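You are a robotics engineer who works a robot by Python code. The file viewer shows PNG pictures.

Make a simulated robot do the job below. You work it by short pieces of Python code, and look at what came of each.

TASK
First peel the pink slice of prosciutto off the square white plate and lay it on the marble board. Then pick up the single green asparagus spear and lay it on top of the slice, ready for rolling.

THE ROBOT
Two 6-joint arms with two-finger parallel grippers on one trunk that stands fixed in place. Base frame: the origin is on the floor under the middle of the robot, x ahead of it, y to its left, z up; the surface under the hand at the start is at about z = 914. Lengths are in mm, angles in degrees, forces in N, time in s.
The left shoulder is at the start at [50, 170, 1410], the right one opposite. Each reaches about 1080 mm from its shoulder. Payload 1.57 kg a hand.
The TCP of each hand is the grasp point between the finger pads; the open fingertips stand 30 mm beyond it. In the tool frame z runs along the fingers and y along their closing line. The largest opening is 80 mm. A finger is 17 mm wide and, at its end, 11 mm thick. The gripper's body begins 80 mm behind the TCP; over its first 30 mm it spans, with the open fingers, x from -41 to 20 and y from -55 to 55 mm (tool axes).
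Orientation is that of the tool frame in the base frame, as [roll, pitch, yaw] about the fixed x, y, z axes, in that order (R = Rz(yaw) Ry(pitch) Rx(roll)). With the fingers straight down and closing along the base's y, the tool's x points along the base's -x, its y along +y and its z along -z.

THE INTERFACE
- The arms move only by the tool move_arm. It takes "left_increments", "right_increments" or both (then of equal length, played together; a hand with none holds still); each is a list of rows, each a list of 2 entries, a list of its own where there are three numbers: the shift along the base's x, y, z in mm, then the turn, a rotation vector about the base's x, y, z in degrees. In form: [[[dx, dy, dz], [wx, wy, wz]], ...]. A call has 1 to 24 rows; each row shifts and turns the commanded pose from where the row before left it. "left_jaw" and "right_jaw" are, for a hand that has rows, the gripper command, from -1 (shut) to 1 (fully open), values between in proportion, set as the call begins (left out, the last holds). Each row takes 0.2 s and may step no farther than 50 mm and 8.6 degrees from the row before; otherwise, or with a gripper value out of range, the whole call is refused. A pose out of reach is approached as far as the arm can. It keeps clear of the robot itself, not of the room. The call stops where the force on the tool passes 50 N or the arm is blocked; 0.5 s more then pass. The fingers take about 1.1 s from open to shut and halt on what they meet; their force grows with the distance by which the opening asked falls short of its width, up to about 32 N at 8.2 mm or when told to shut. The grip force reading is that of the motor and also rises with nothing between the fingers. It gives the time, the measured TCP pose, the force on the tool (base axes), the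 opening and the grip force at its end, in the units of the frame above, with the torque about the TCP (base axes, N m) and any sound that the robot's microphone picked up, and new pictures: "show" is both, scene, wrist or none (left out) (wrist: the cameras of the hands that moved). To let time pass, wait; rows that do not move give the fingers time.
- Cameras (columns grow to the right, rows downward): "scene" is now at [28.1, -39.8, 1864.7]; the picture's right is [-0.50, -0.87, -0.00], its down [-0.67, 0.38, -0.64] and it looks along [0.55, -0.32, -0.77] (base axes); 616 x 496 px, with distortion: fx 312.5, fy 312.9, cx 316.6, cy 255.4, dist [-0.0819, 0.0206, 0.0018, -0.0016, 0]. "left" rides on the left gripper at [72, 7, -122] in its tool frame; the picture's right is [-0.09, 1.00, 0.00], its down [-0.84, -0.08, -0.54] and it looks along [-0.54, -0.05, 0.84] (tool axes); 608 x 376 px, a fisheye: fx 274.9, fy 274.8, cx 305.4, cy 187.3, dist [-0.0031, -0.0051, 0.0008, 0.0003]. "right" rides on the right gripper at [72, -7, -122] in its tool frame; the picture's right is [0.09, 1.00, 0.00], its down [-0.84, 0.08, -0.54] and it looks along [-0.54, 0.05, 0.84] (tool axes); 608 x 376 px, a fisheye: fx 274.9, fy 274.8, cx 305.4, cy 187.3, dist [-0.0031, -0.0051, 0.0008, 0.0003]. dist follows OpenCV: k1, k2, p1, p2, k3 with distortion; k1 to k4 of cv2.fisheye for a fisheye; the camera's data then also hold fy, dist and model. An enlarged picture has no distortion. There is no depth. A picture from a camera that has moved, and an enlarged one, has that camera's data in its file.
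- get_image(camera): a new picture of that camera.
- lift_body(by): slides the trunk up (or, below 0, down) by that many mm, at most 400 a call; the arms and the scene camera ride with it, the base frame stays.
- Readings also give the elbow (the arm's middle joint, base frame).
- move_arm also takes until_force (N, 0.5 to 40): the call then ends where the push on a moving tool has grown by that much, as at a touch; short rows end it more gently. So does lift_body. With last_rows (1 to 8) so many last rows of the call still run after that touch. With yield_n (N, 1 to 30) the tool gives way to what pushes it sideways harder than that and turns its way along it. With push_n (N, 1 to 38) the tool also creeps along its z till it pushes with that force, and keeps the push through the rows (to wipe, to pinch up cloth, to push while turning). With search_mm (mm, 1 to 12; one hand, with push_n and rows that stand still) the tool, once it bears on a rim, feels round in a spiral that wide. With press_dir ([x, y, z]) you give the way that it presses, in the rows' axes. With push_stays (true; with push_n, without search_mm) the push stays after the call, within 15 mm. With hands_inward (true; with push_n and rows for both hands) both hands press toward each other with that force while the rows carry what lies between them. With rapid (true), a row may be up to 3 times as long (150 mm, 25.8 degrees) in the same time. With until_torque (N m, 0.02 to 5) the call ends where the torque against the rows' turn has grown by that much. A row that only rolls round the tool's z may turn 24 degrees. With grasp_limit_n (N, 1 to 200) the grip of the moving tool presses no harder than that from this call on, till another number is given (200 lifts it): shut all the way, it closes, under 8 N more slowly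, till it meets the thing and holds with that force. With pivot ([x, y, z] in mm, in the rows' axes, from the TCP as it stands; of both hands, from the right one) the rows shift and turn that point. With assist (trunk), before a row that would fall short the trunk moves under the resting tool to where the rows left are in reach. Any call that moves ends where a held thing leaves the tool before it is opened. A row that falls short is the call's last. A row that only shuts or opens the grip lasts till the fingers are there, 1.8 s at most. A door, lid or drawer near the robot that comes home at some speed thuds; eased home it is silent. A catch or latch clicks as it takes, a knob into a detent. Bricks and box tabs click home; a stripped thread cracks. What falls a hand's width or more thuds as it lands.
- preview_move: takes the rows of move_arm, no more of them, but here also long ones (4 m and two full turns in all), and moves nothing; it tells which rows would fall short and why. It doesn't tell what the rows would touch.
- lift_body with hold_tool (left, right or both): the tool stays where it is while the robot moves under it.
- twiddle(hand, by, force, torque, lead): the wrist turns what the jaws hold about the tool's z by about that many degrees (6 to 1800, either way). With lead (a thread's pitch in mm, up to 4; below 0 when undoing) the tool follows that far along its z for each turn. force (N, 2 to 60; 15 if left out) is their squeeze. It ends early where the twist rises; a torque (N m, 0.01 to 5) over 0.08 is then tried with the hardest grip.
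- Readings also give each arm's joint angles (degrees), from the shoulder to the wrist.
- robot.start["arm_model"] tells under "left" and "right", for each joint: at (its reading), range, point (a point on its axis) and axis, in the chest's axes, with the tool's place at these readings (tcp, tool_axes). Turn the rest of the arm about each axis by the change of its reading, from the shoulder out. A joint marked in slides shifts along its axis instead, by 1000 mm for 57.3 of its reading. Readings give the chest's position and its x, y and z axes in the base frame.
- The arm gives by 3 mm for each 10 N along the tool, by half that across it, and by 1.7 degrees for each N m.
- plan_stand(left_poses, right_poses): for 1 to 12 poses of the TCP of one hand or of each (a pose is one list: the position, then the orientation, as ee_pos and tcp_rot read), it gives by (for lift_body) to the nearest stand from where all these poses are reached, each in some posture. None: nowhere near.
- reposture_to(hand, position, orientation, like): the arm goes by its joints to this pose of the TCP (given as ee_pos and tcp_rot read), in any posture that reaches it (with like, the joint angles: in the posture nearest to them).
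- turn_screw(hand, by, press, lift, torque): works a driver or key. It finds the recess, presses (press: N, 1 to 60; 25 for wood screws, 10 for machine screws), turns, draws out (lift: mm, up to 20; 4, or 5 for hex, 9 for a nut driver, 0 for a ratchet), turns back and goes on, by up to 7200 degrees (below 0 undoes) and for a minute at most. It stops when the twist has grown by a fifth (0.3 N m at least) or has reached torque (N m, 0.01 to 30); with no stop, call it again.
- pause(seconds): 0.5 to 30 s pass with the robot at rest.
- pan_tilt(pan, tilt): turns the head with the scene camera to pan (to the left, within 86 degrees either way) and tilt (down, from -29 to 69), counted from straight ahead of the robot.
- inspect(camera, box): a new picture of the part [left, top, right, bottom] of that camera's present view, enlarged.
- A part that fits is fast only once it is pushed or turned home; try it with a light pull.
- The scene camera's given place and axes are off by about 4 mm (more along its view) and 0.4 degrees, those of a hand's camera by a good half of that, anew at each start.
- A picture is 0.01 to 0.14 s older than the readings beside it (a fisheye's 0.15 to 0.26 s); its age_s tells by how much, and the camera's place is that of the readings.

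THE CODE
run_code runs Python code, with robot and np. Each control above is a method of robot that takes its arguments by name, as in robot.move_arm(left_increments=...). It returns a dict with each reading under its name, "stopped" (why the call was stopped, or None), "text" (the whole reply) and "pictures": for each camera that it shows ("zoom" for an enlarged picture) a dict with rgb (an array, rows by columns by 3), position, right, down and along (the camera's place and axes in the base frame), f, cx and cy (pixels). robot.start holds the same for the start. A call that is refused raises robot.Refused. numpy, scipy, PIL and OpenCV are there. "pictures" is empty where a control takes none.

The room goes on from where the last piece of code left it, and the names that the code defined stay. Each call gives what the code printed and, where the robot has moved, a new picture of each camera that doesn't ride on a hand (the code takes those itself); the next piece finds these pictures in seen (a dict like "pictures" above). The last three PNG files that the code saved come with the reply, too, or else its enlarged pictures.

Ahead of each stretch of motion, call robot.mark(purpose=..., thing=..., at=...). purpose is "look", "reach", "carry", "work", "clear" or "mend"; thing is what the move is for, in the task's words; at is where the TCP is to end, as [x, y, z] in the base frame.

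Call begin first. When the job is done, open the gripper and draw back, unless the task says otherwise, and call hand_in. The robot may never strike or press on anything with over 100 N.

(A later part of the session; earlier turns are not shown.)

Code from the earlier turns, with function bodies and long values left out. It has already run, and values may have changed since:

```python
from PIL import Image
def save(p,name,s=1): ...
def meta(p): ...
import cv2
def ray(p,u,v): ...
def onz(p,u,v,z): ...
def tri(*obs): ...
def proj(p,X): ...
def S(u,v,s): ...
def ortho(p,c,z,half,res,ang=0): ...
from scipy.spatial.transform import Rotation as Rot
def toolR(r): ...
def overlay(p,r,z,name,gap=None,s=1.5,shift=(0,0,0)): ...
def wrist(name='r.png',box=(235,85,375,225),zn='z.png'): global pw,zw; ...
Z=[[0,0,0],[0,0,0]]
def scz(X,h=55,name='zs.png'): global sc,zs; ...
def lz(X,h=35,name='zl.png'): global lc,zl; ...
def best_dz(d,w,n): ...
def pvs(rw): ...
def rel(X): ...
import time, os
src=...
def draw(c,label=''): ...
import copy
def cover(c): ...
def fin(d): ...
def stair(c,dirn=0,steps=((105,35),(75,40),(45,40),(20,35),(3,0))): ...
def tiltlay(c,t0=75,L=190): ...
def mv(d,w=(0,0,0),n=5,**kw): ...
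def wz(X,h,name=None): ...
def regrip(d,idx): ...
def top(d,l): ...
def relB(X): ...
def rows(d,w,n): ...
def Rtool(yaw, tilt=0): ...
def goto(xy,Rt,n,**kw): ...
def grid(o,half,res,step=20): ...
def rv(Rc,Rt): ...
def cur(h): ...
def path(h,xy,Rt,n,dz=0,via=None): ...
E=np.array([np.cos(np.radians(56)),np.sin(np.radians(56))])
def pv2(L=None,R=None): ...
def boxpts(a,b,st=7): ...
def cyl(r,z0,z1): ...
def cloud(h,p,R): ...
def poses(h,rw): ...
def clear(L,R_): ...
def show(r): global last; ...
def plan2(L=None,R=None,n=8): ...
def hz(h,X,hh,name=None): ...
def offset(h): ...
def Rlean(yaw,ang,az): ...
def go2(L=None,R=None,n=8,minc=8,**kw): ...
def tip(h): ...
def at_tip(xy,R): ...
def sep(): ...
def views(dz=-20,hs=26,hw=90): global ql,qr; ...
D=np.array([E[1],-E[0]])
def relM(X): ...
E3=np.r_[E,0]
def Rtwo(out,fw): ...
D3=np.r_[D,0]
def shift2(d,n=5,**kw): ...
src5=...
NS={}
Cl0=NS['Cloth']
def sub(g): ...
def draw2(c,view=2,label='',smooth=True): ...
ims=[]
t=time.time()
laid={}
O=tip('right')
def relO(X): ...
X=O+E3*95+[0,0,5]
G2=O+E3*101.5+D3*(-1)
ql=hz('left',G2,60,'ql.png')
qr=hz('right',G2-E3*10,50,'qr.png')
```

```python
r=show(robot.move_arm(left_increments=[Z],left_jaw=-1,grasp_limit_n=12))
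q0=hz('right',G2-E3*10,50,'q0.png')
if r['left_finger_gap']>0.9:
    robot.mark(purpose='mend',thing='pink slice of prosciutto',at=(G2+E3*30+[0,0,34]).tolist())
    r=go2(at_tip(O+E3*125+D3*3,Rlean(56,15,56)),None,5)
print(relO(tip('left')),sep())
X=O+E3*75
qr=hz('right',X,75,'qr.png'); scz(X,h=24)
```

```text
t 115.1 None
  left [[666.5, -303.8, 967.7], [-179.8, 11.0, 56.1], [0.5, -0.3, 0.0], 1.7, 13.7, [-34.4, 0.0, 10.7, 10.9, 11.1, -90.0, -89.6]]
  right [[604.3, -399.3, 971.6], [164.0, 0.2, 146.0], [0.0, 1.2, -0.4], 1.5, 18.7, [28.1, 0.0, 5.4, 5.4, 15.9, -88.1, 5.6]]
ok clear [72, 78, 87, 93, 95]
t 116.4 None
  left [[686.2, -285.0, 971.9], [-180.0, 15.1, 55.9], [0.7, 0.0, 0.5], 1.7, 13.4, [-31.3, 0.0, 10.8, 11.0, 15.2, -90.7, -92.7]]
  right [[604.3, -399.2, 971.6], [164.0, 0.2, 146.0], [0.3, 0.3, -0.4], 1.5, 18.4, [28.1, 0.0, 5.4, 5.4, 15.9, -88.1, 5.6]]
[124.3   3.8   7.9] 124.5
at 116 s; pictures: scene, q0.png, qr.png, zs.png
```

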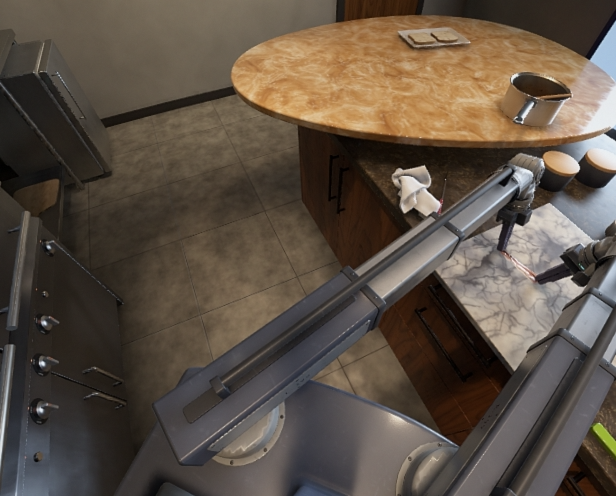

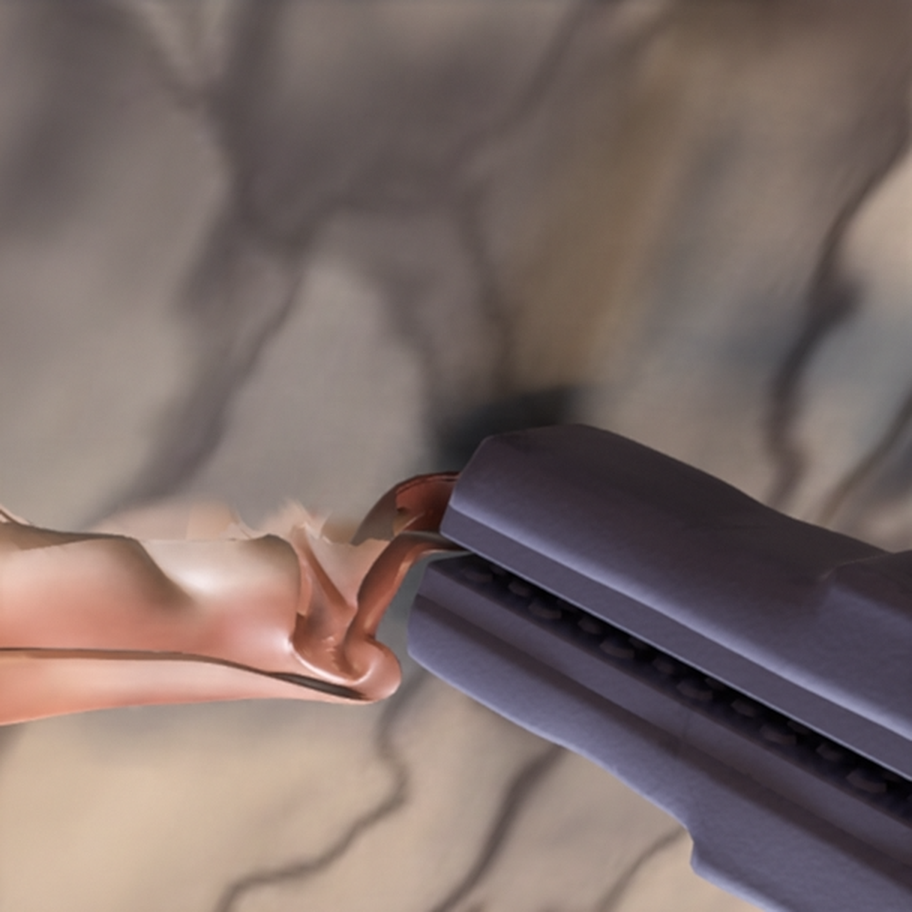

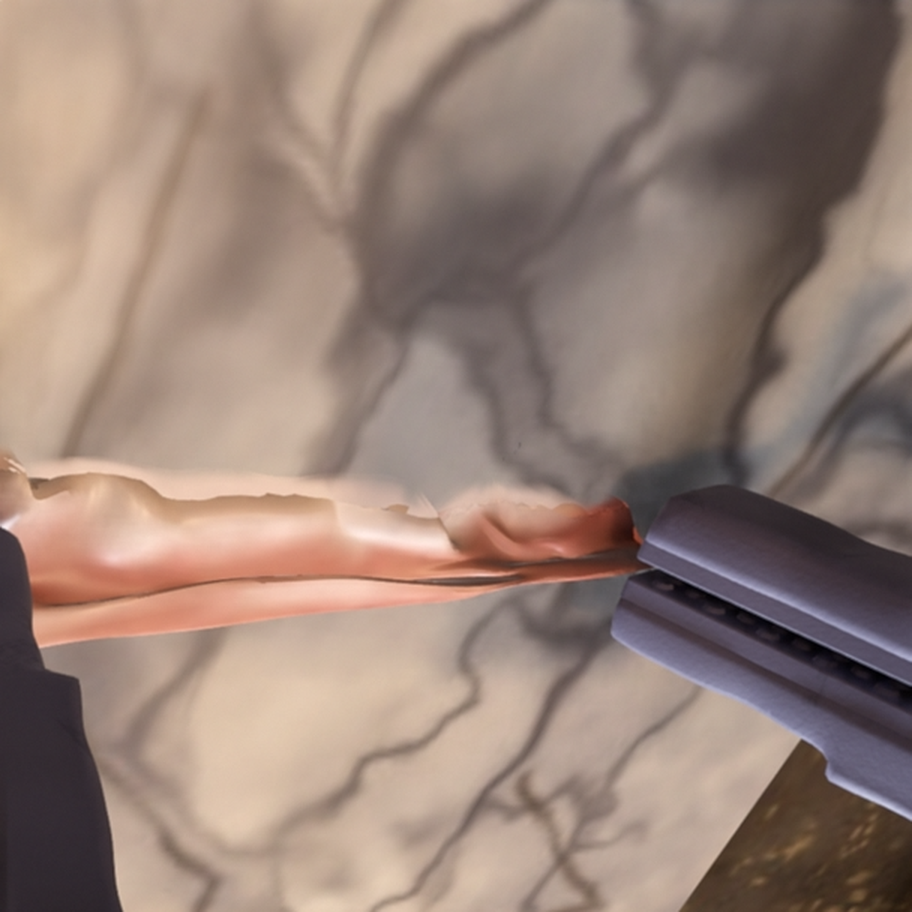

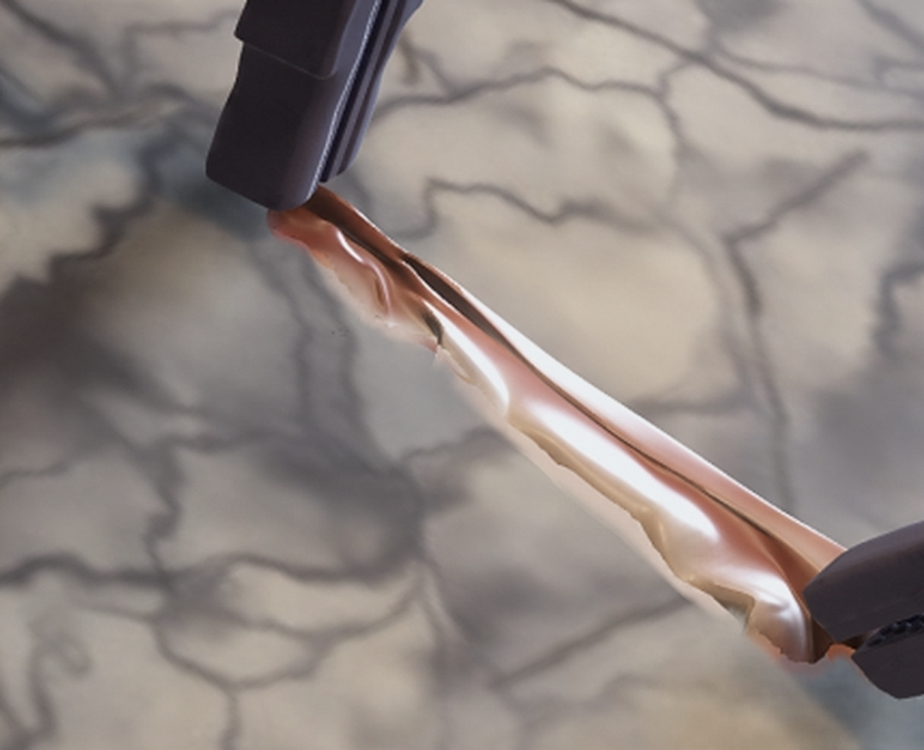

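```python
robot.mark(purpose='mend',thing='pink slice of prosciutto',at=(cur('right')[0]+[0,0,60]).tolist())
r=show(robot.lift_body(by=60))
time.sleep(1.5)
X=(tip('left')+tip('right'))/2+[0,0,-15]
ql=hz('left',X,75,'ql.png'); qr=hz('right',X,85,'qr.png'); scz(X,h=26); print(sep())
```

```text
t 117.7 None
  left [[687.2, -283.8, 1031.9], [-180.0, 15.1, 55.9], [-0.2, -0.8, 0.9], 1.7, 13.5, [-31.3, 0.0, 10.8, 11.0, 15.2, -90.7, -92.7]]
  right [[604.0, -399.1, 1032.8], [164.0, 0.2, 146.0], [0.6, 0.2, -1.7], 1.5, 18.4, [28.2, 0.0, 5.4, 5.4, 15.8, -88.1, 5.6]]
126.1
at 118 s; pictures: scene, ql.png, qr.png, zs.png
```

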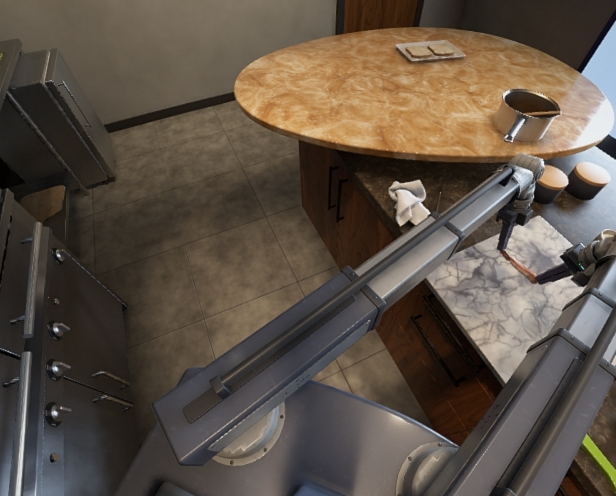

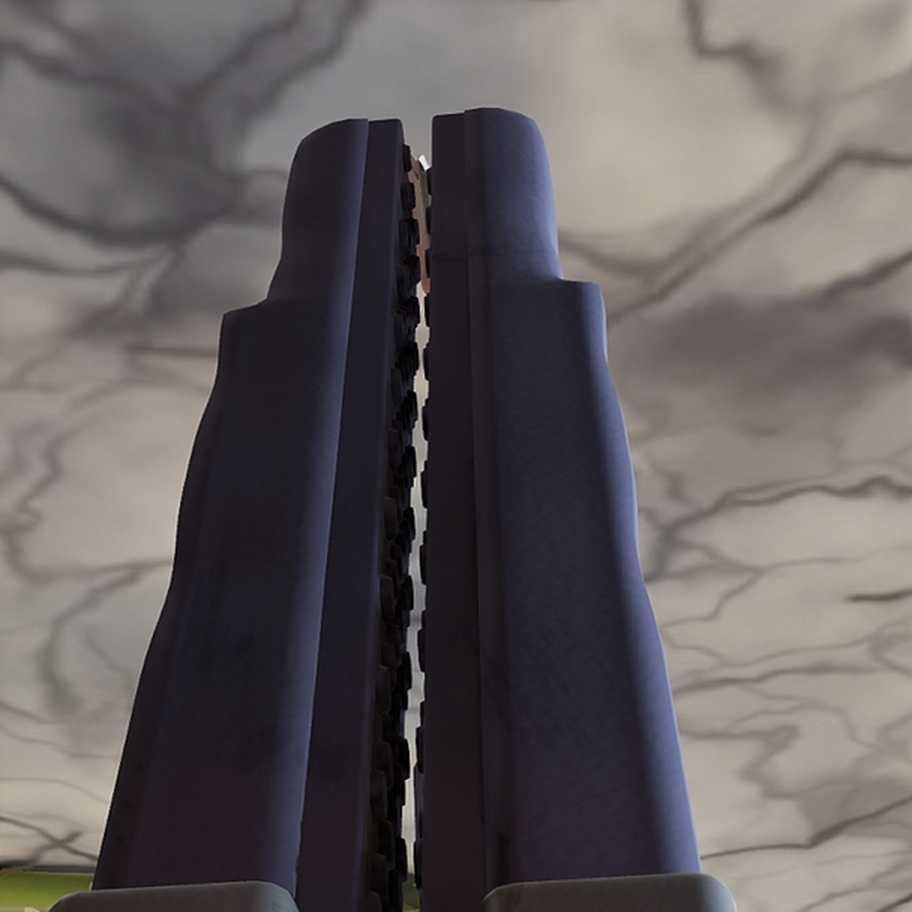

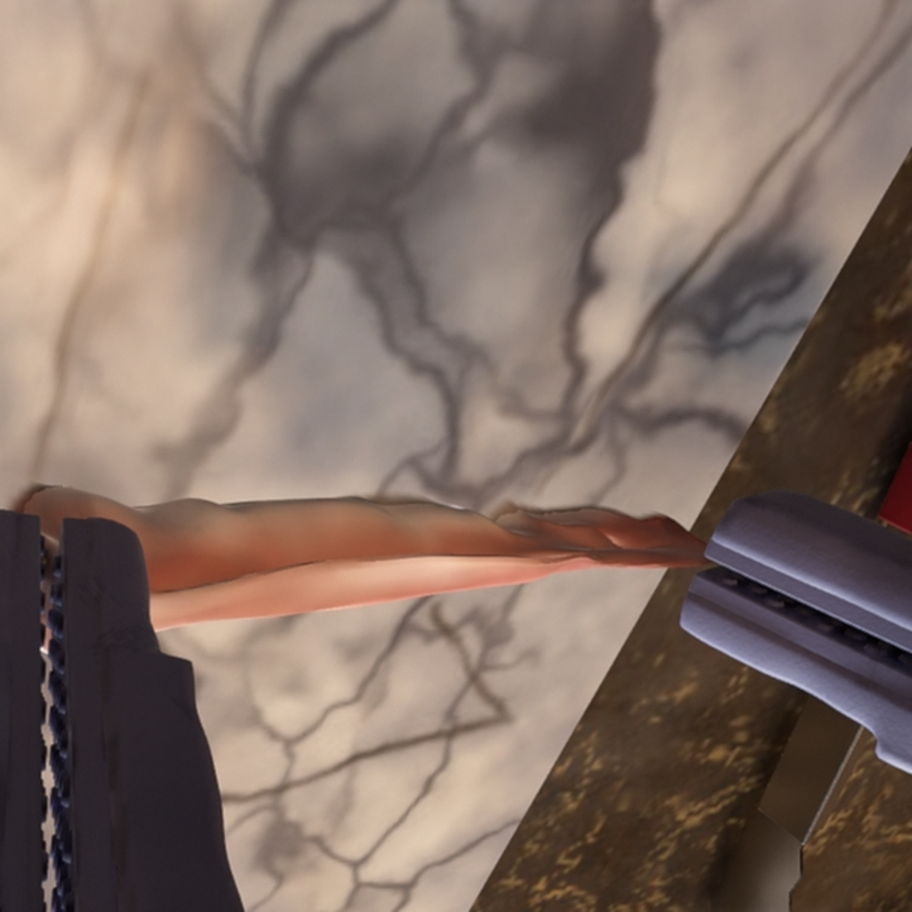

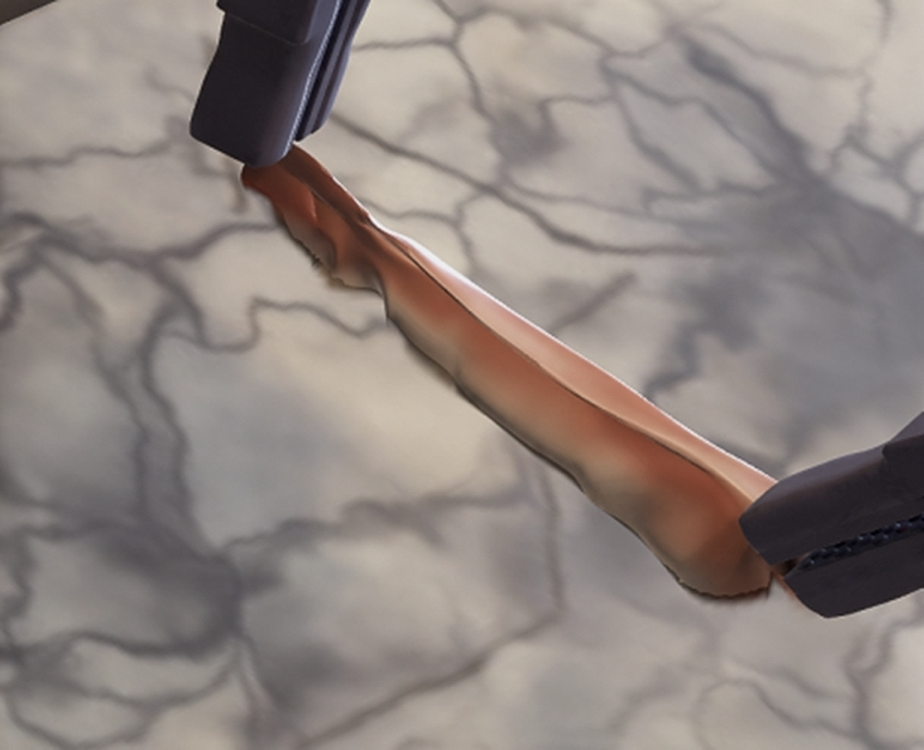

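```python
tL=tip('left'); Rl=Rot.from_rotvec(E3*19,degrees=True)*Rlean(15,6,56)
robot.mark(purpose='look',thing='pink slice of prosciutto',at=cur('left')[0].tolist())
print(pv2(path('left',*at_tip(tL-E3*5,Rl),9)))
if pv2(path('left',*at_tip(tL-E3*5,Rl),9))=='ok':
    r=go2(at_tip(tL-E3*5,Rl),None,9)
    X=(tip('left')+tip('right'))/2+[0,0,-15]
    ql=hz('left',X,70,'ql.png'); scz(X,h=26); print(sep())
```

```text
ok
ok clear [95, 94, 91, 88, 83, 77, 72, 68, 67]
t 120.3 None
  left [[689.6, -297.6, 1036.4], [-169.0, 16.7, 17.6], [-0.7, -0.5, 0.0], 1.7, 13.8, [-34.4, 0.0, 13.1, 13.3, 6.4, -108.8, -128.5]]
  right [[604.0, -399.0, 1032.4], [164.0, 0.2, 146.0], [-0.6, 0.2, -1.2], 1.5, 18.7, [28.2, 0.0, 5.4, 5.4, 15.9, -88.1, 5.6]]
120.8
at 120 s; pictures: scene, ql.png, zs.png
```

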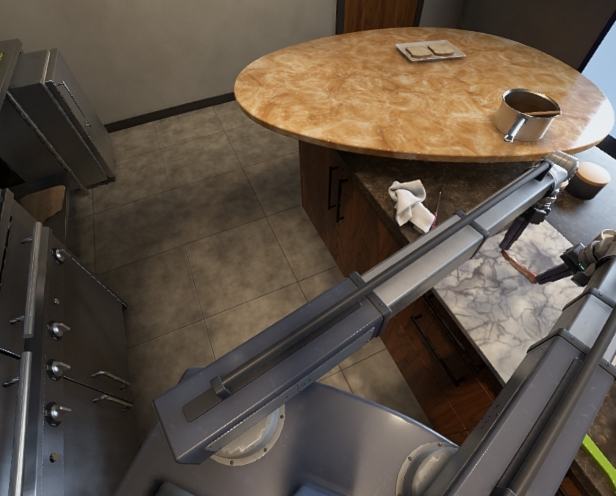

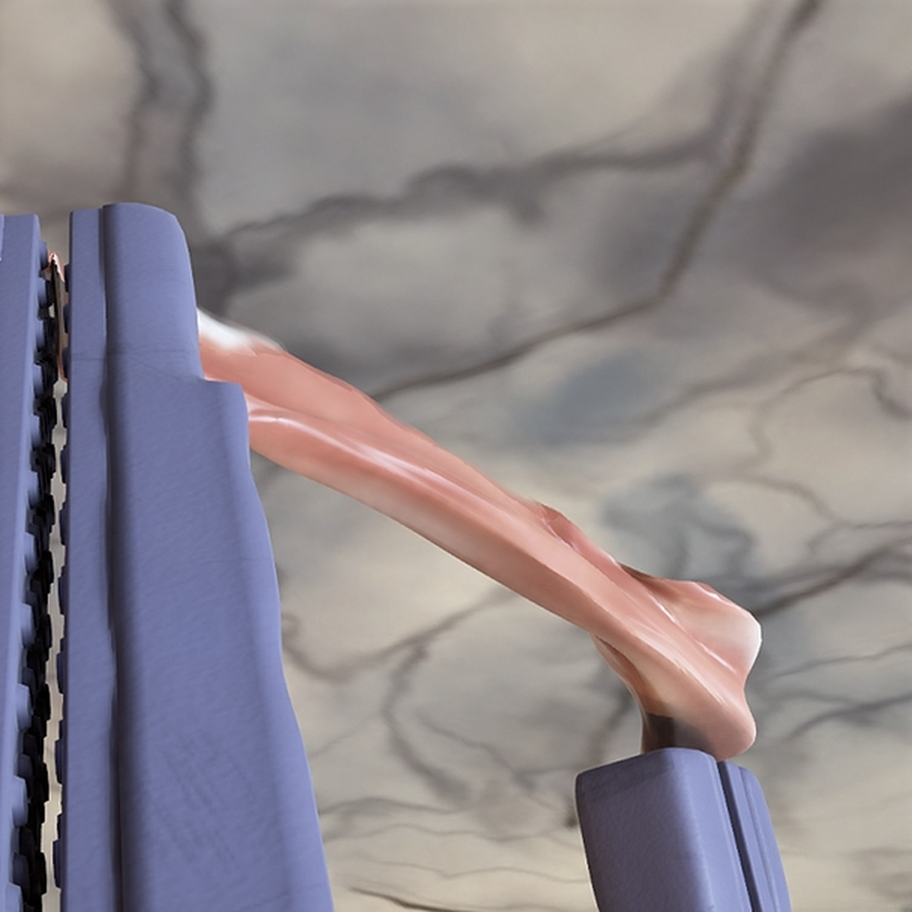

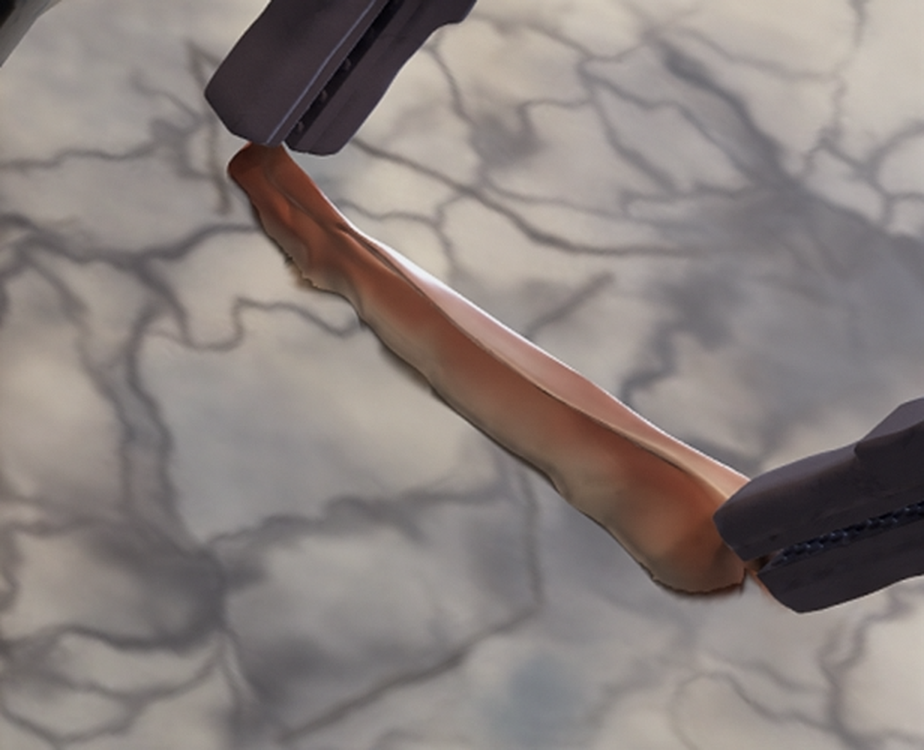

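```python
m=(tip('left')+tip('right'))/2
q1=hz('left',m+E3*15+[0,0,-12],32,'q1.png'); q2=hz('left',m-E3*35+[0,0,-12],32,'q2.png')
qr=hz('right',m+[0,0,-12],85,'qr.png')
for uv in [(290,355),(380,405),(470,465),(540,505),(630,568),(700,583),(760,630)]:
    o,d=ray(ql,*S(*uv,1.5)); print(uv,[relM(o+d*((dd-(o-m)@D3)/(d@D3))).tolist() for dd in (0,6,12)])
```

```text
(290, 355) [[25.6, -0.0, -13.6], [31.7, 6.0, -5.4], [37.7, 12.0, 2.9]]
(380, 405) [[8.8, -0.0, -17.8], [15.8, 6.0, -9.3], [22.9, 12.0, -0.8]]
(470, 465) [[-10.0, -0.0, -20.7], [-1.8, 6.0, -12.0], [6.4, 12.0, -3.4]]
(540, 505) [[-26.0, 0.0, -24.4], [-16.8, 6.0, -15.5], [-7.6, 12.0, -6.6]]
(630, 568) [[-48.5, -0.0, -27.4], [-38.0, 6.0, -18.3], [-27.5, 12.0, -9.3]]
(700, 583) [[-69.0, -0.0, -37.1], [-57.3, 6.0, -27.5], [-45.5, 12.0, -17.8]]
(760, 630) [[-87.2, 0.0, -38.7], [-74.4, 6.0, -29.0], [-61.5, 12.0, -19.2]]
at 120 s; pictures: q1.png, q2.png, qr.png
```

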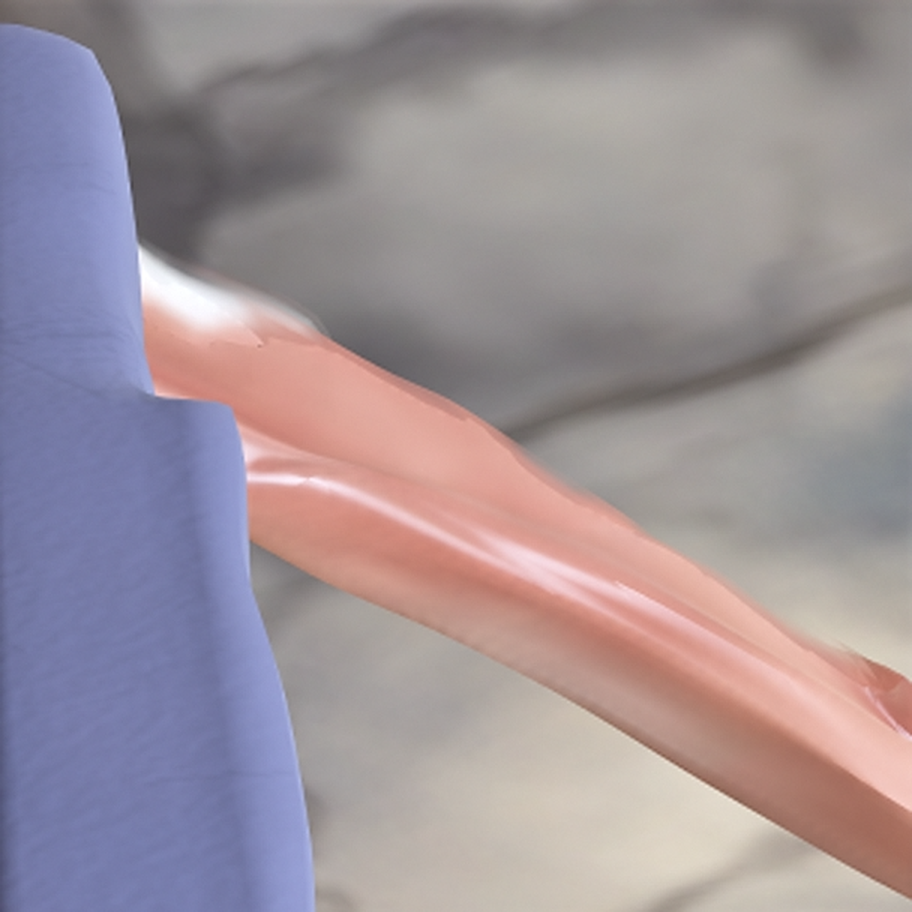

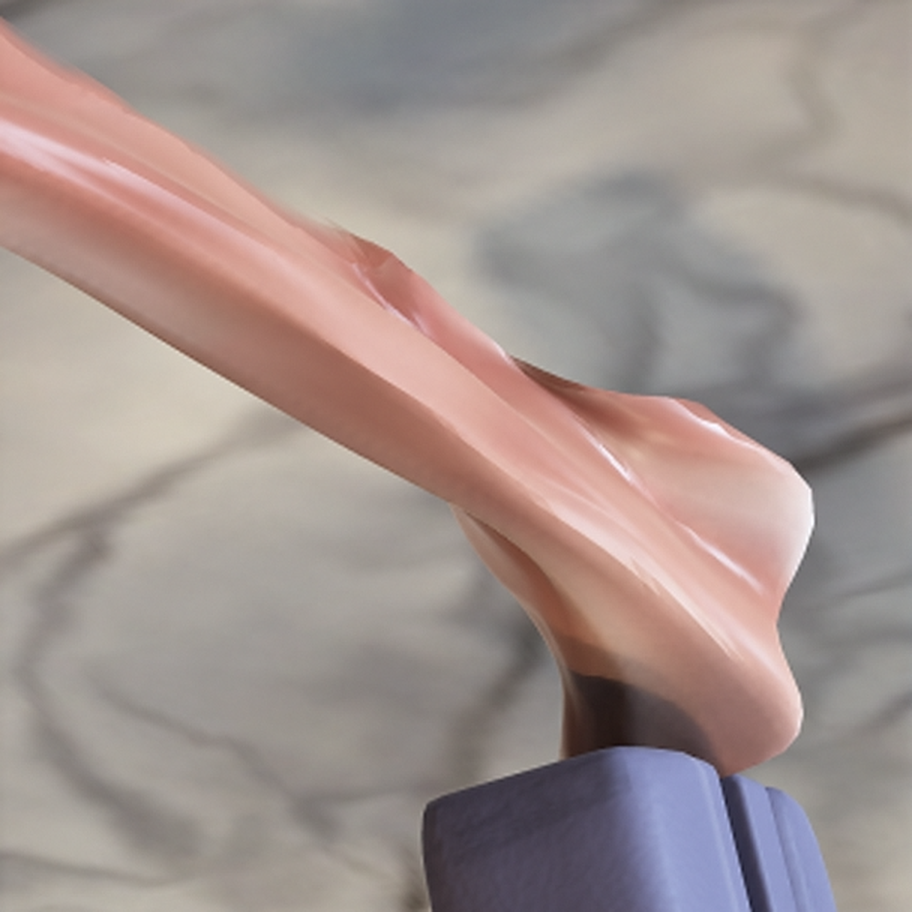

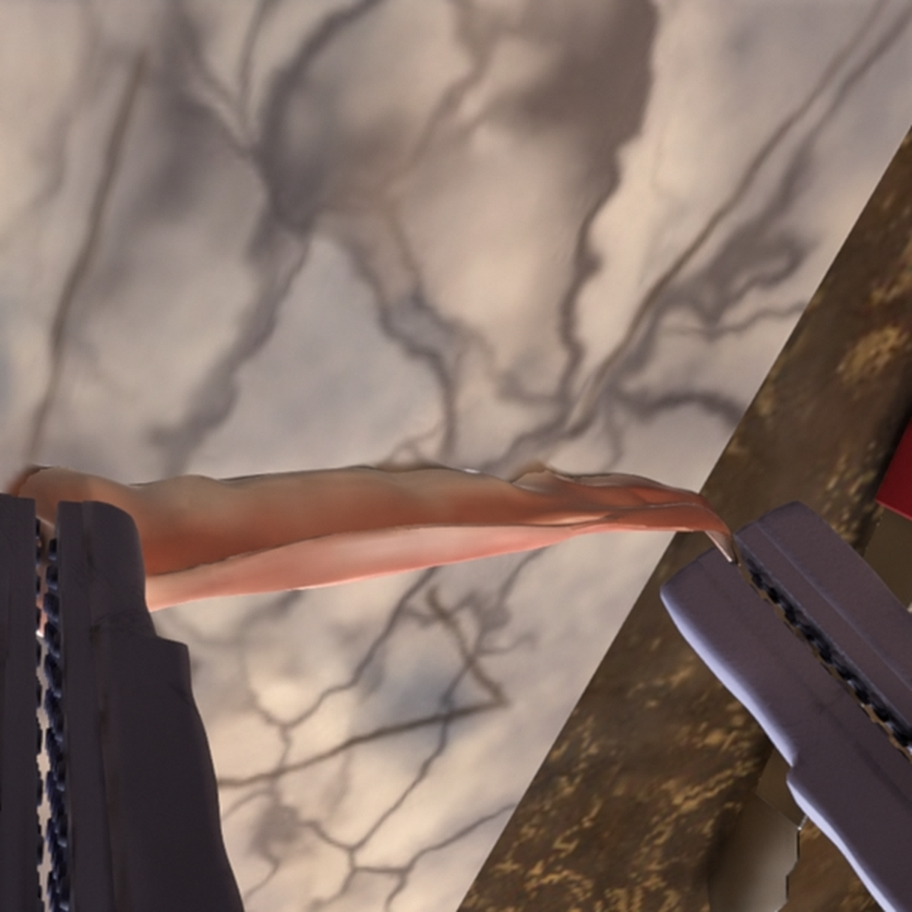

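```python
robot.mark(purpose='mend',thing='pink slice of prosciutto',at=(cur('right')[0]+[0,0,-62]).tolist())
r=show(robot.lift_body(by=-53))
r=shift2(D*14,n=4)
def views2():
    global ql,qr
    X=(tip('left')+tip('right'))/2; X[2]=942
    ql=hz('left',X,70,'ql.png'); qr=hz('right',X,85,'qr.png'); scz(X,h=26); print(tip('left'),tip('right'),sep())
views2()
```

```text
t 121.4 None
  left [[689.5, -297.2, 983.2], [-169.1, 16.7, 17.7], [0.3, -0.1, -0.1], 1.7, 13.1, [-34.4, 0.0, 13.1, 13.3, 6.5, -108.8, -128.4]]
  right [[603.8, -399.2, 978.4], [164.0, 0.2, 146.0], [-0.6, -0.4, -0.9], 1.5, 18.3, [28.2, 0.0, 5.4, 5.4, 15.9, -88.1, 5.5]]
left hand would fall short: row 4 (row 4: joint 2, 3 at its end (1 is at the shoulder); short by 3.0 mm and 0.0 degrees; no clear posture reaches the last pose from here; with assist the robot looks f clear [67, 67, 67, 67]
t 122.7 None
  left [[697.2, -303.7, 984.1], [-169.1, 16.6, 17.7], [-0.5, -0.2, -0.7], 1.7, 13.1, [-34.4, 0.0, 13.4, 13.6, 6.4, -108.7, -128.5]]
  right [[615.7, -406.0, 979.8], [164.0, 0.2, 146.0], [0.4, 0.8, 0.1], 1.5, 18.6, [28.2, 0.0, 5.8, 5.8, 15.9, -88.2, 5.5]]
[ 687.45763874 -300.85443163  955.86900395] [ 620.40748691 -399.20087824  950.96232481] 119.1
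at 123 s; pictures: scene, ql.png, qr.png, zs.png
```

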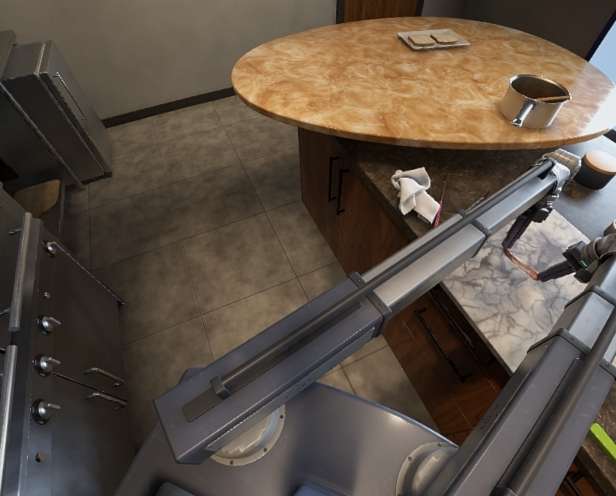

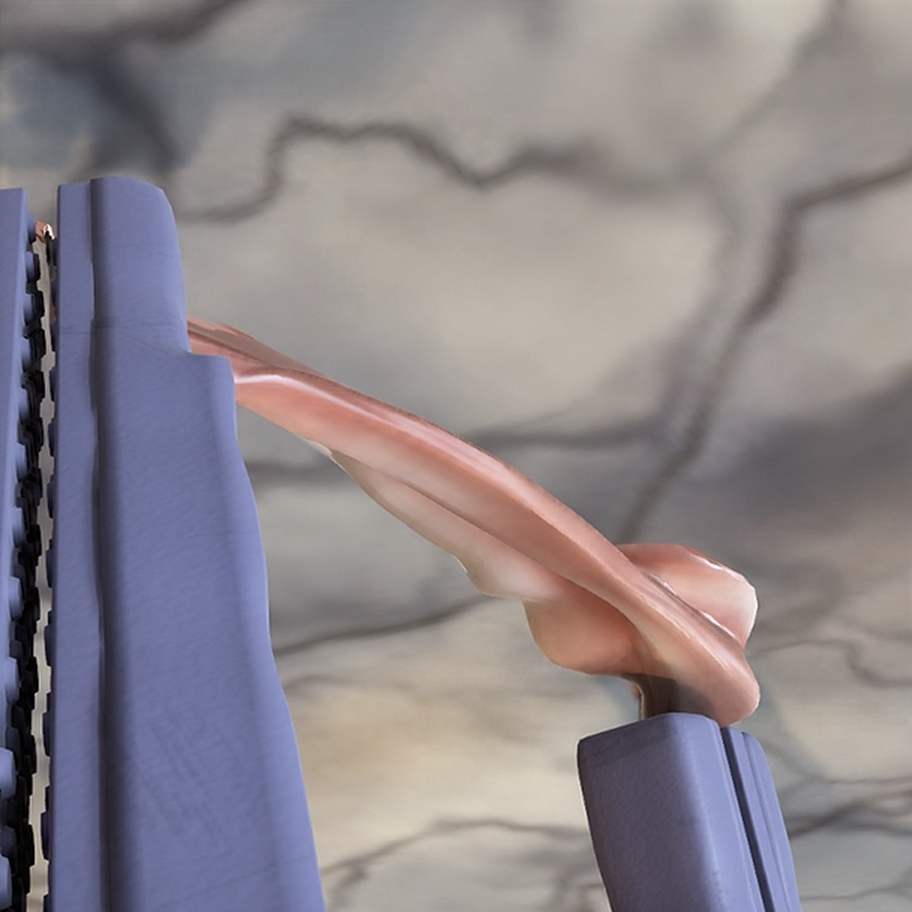

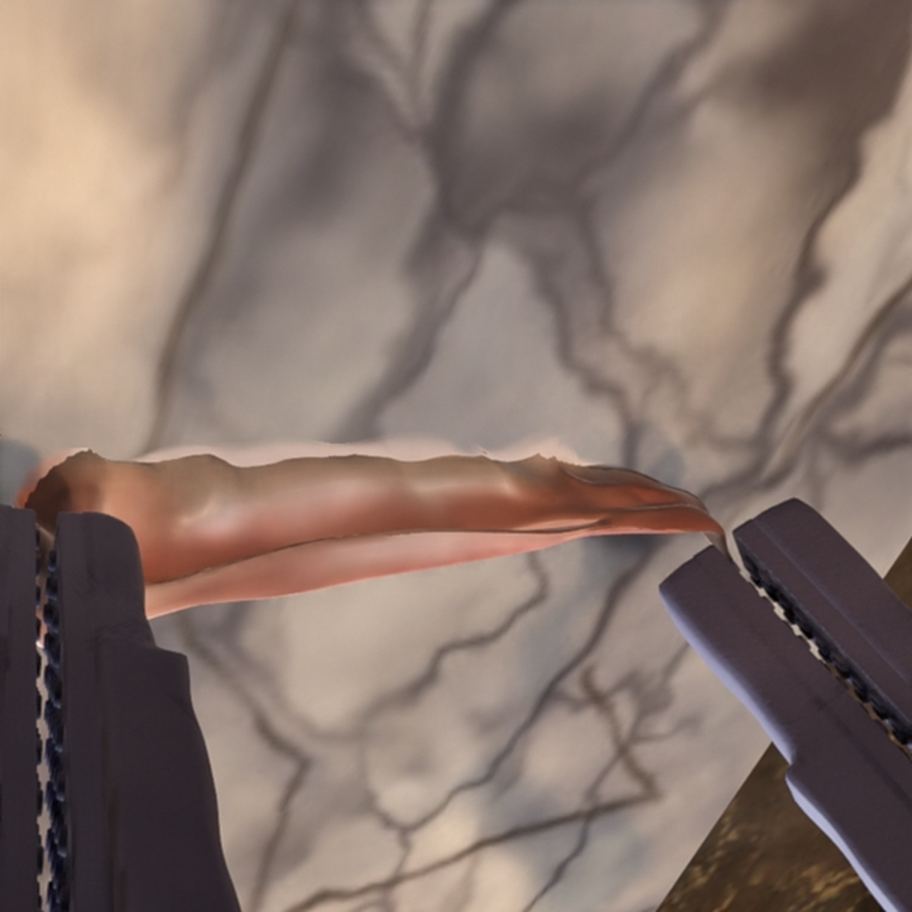

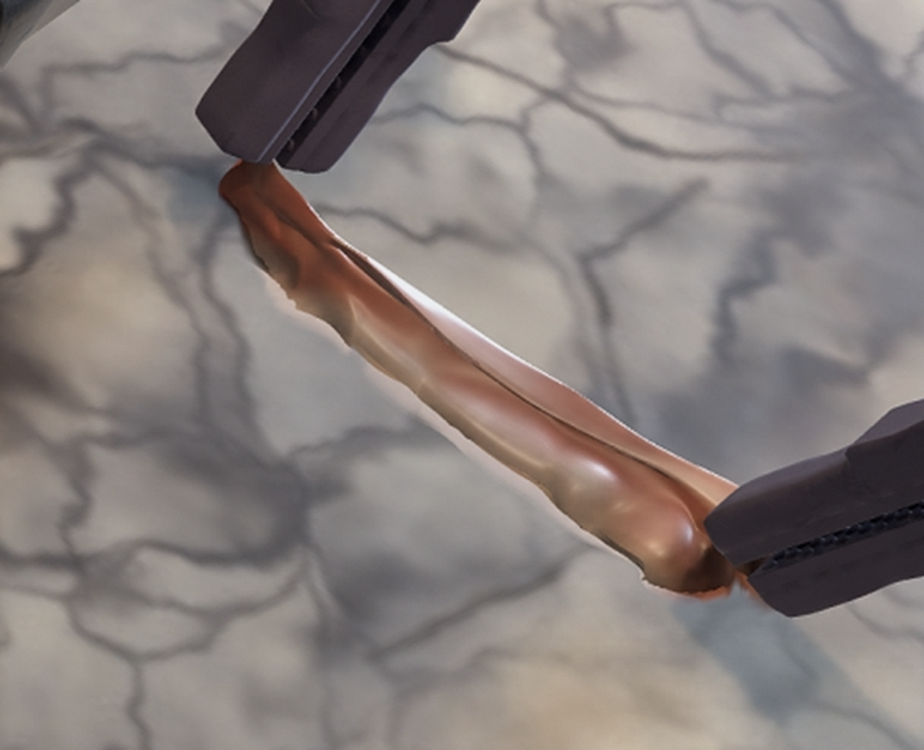

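```python
r=shift2(-D*10,n=4)
views2()
```

```text
ok clear [65, 65, 65, 65]
t 124.0 None
  left [[692.2, -299.8, 984.1], [-169.1, 16.6, 17.7], [-1.2, -0.3, 0.4], 1.7, 13.0, [-34.4, 0.0, 13.2, 13.4, 6.4, -108.7, -128.5]]
  right [[608.2, -401.6, 979.3], [164.1, 0.2, 146.0], [0.2, 0.3, -0.6], 1.5, 18.1, [28.1, 0.0, 5.5, 5.5, 15.8, -88.1, 5.6]]
[ 682.45763874 -296.95443163  955.86900395] [ 612.87937648 -394.84264349  950.44793649] 120.2
at 124 s; pictures: scene, ql.png, qr.png, zs.png
```

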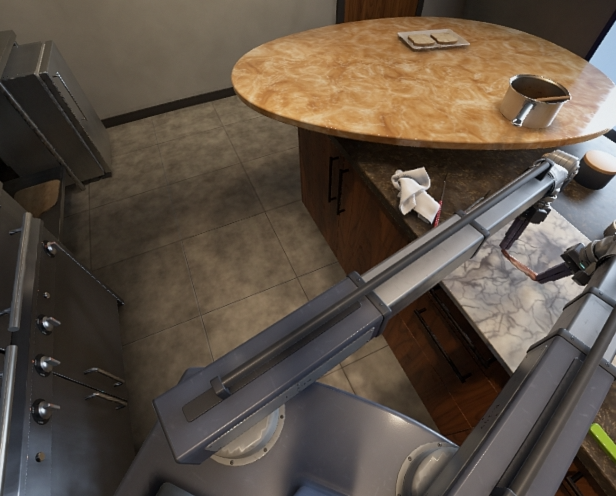

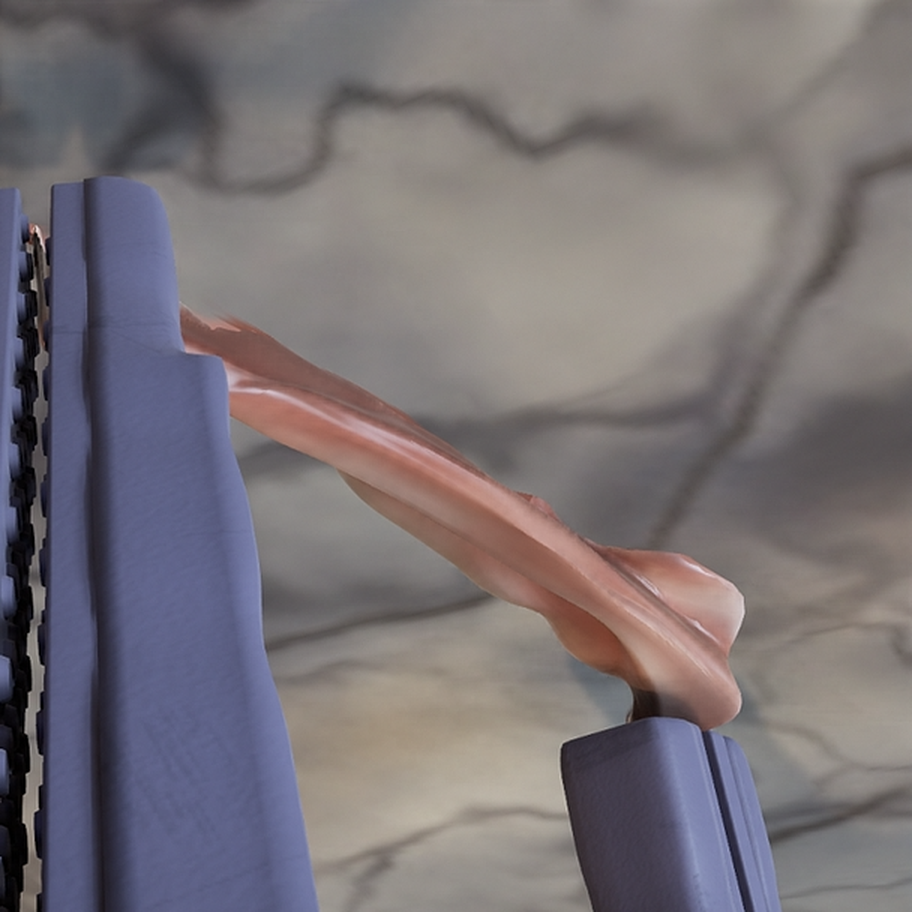

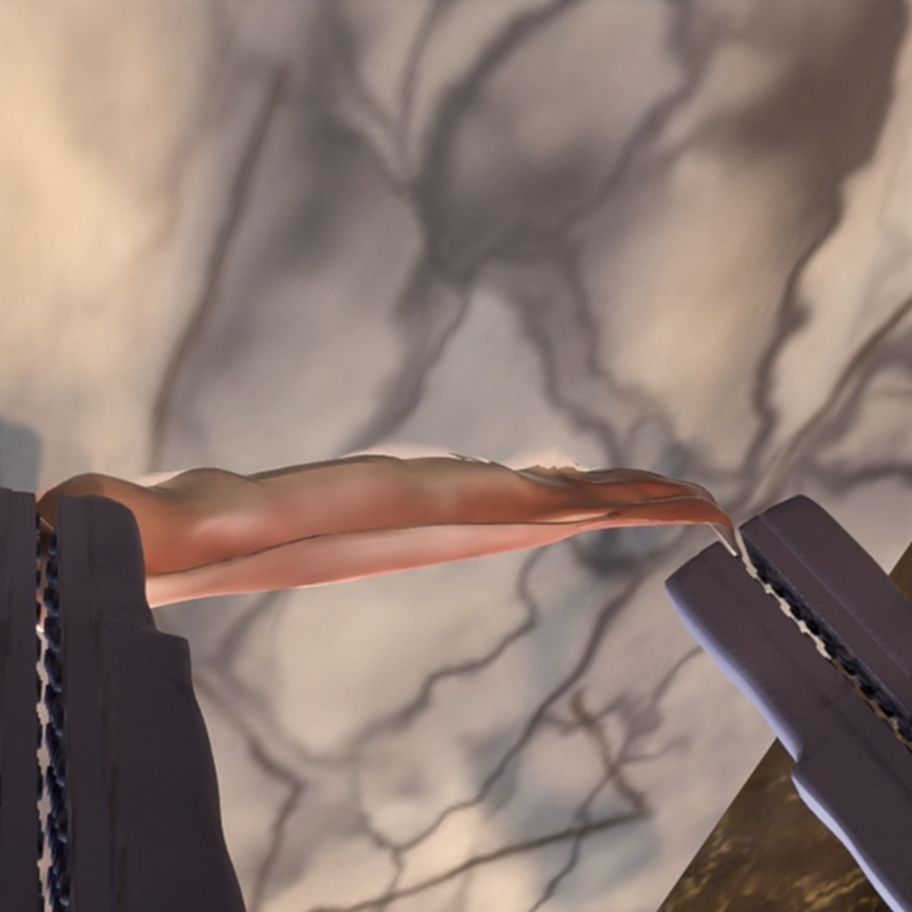

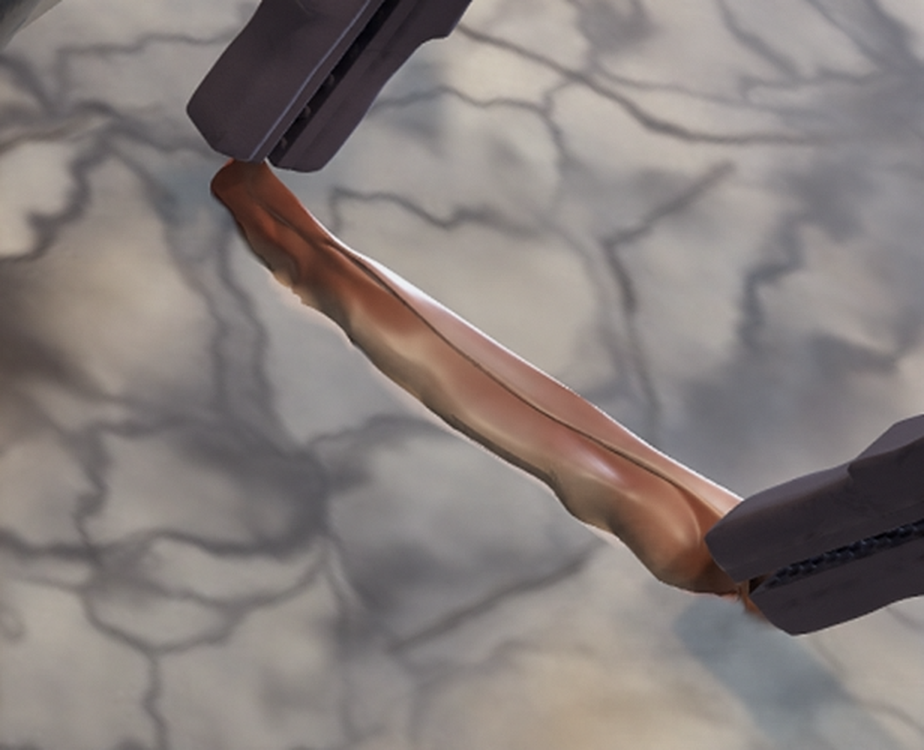

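```python
tL,tR=tip('left'),tip('right')
robot.mark(purpose='mend',thing='pink slice of prosciutto',at=[tR[0],tR[1],966])
r=go2(at_tip(tL+E3*3,Rlean(56,13,56)),at_tip(tR,Rtool(146)),8)
r=show(robot.lift_body(by=-9,until_force=2))
tR=tip('right')
r=go2((cur('left')[0][:2],cur('left')[1]),at_tip(tR-E3*9,Rtool(146)),3,left_jaw=12/40-1,right_jaw=20/40-1)
views2()
```

```text
ok clear [66, 65, 65, 66, 66, 67, 67, 67]
t 126.2 None
  left [[688.8, -288.7, 976.9], [-179.7, 13.1, 56.1], [0.2, 0.0, 0.3], 1.7, 13.0, [-31.9, 0.0, 11.0, 11.2, 13.1, -90.6, -92.0]]
  right [[612.5, -395.6, 970.7], [-179.9, 0.0, 146.0], [0.7, -0.1, -0.8], 1.5, 18.5, [21.7, 0.0, 5.9, 5.9, -0.1, -90.1, 12.3]]
t 127.4 the force on the tool changed by as much as was asked; the commanded pose is now the measured one
  left [[688.6, -287.8, 972.1], [-179.7, 13.1, 56.0], [-0.8, -0.8, 0.9], 1.7, 13.3, [-31.9, 0.0, 11.0, 11.2, 13.1, -90.7, -92.0]]
  right [[613.0, -395.6, 966.4], [-179.9, 0.1, 146.0], [0.4, -1.2, 6.6], 1.5, 18.3, [21.7, 0.0, 5.9, 5.9, -0.1, -90.0, 12.3]]
ok clear [71, 77, 78]
t 128.4 None
  left [[688.6, -287.3, 971.9], [-179.6, 13.1, 56.0], [0.3, -0.8, 0.2], 11.8, 0.0, [-31.9, 0.0, 11.0, 11.2, 13.1, -90.7, -92.0]]
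  right [[608.4, -401.0, 965.2], [179.8, 0.1, 146.0], [1.2, 0.2, 5.8], 19.8, 0.3, [22.5, 0.0, 5.8, 5.8, 0.1, -89.9, 11.5]]
[ 684.62420677 -292.81981998  942.68143303] [ 608.50196644 -400.94246264  935.20022846] 132.4
at 128 s; pictures: scene, ql.png, qr.png, zs.png
```

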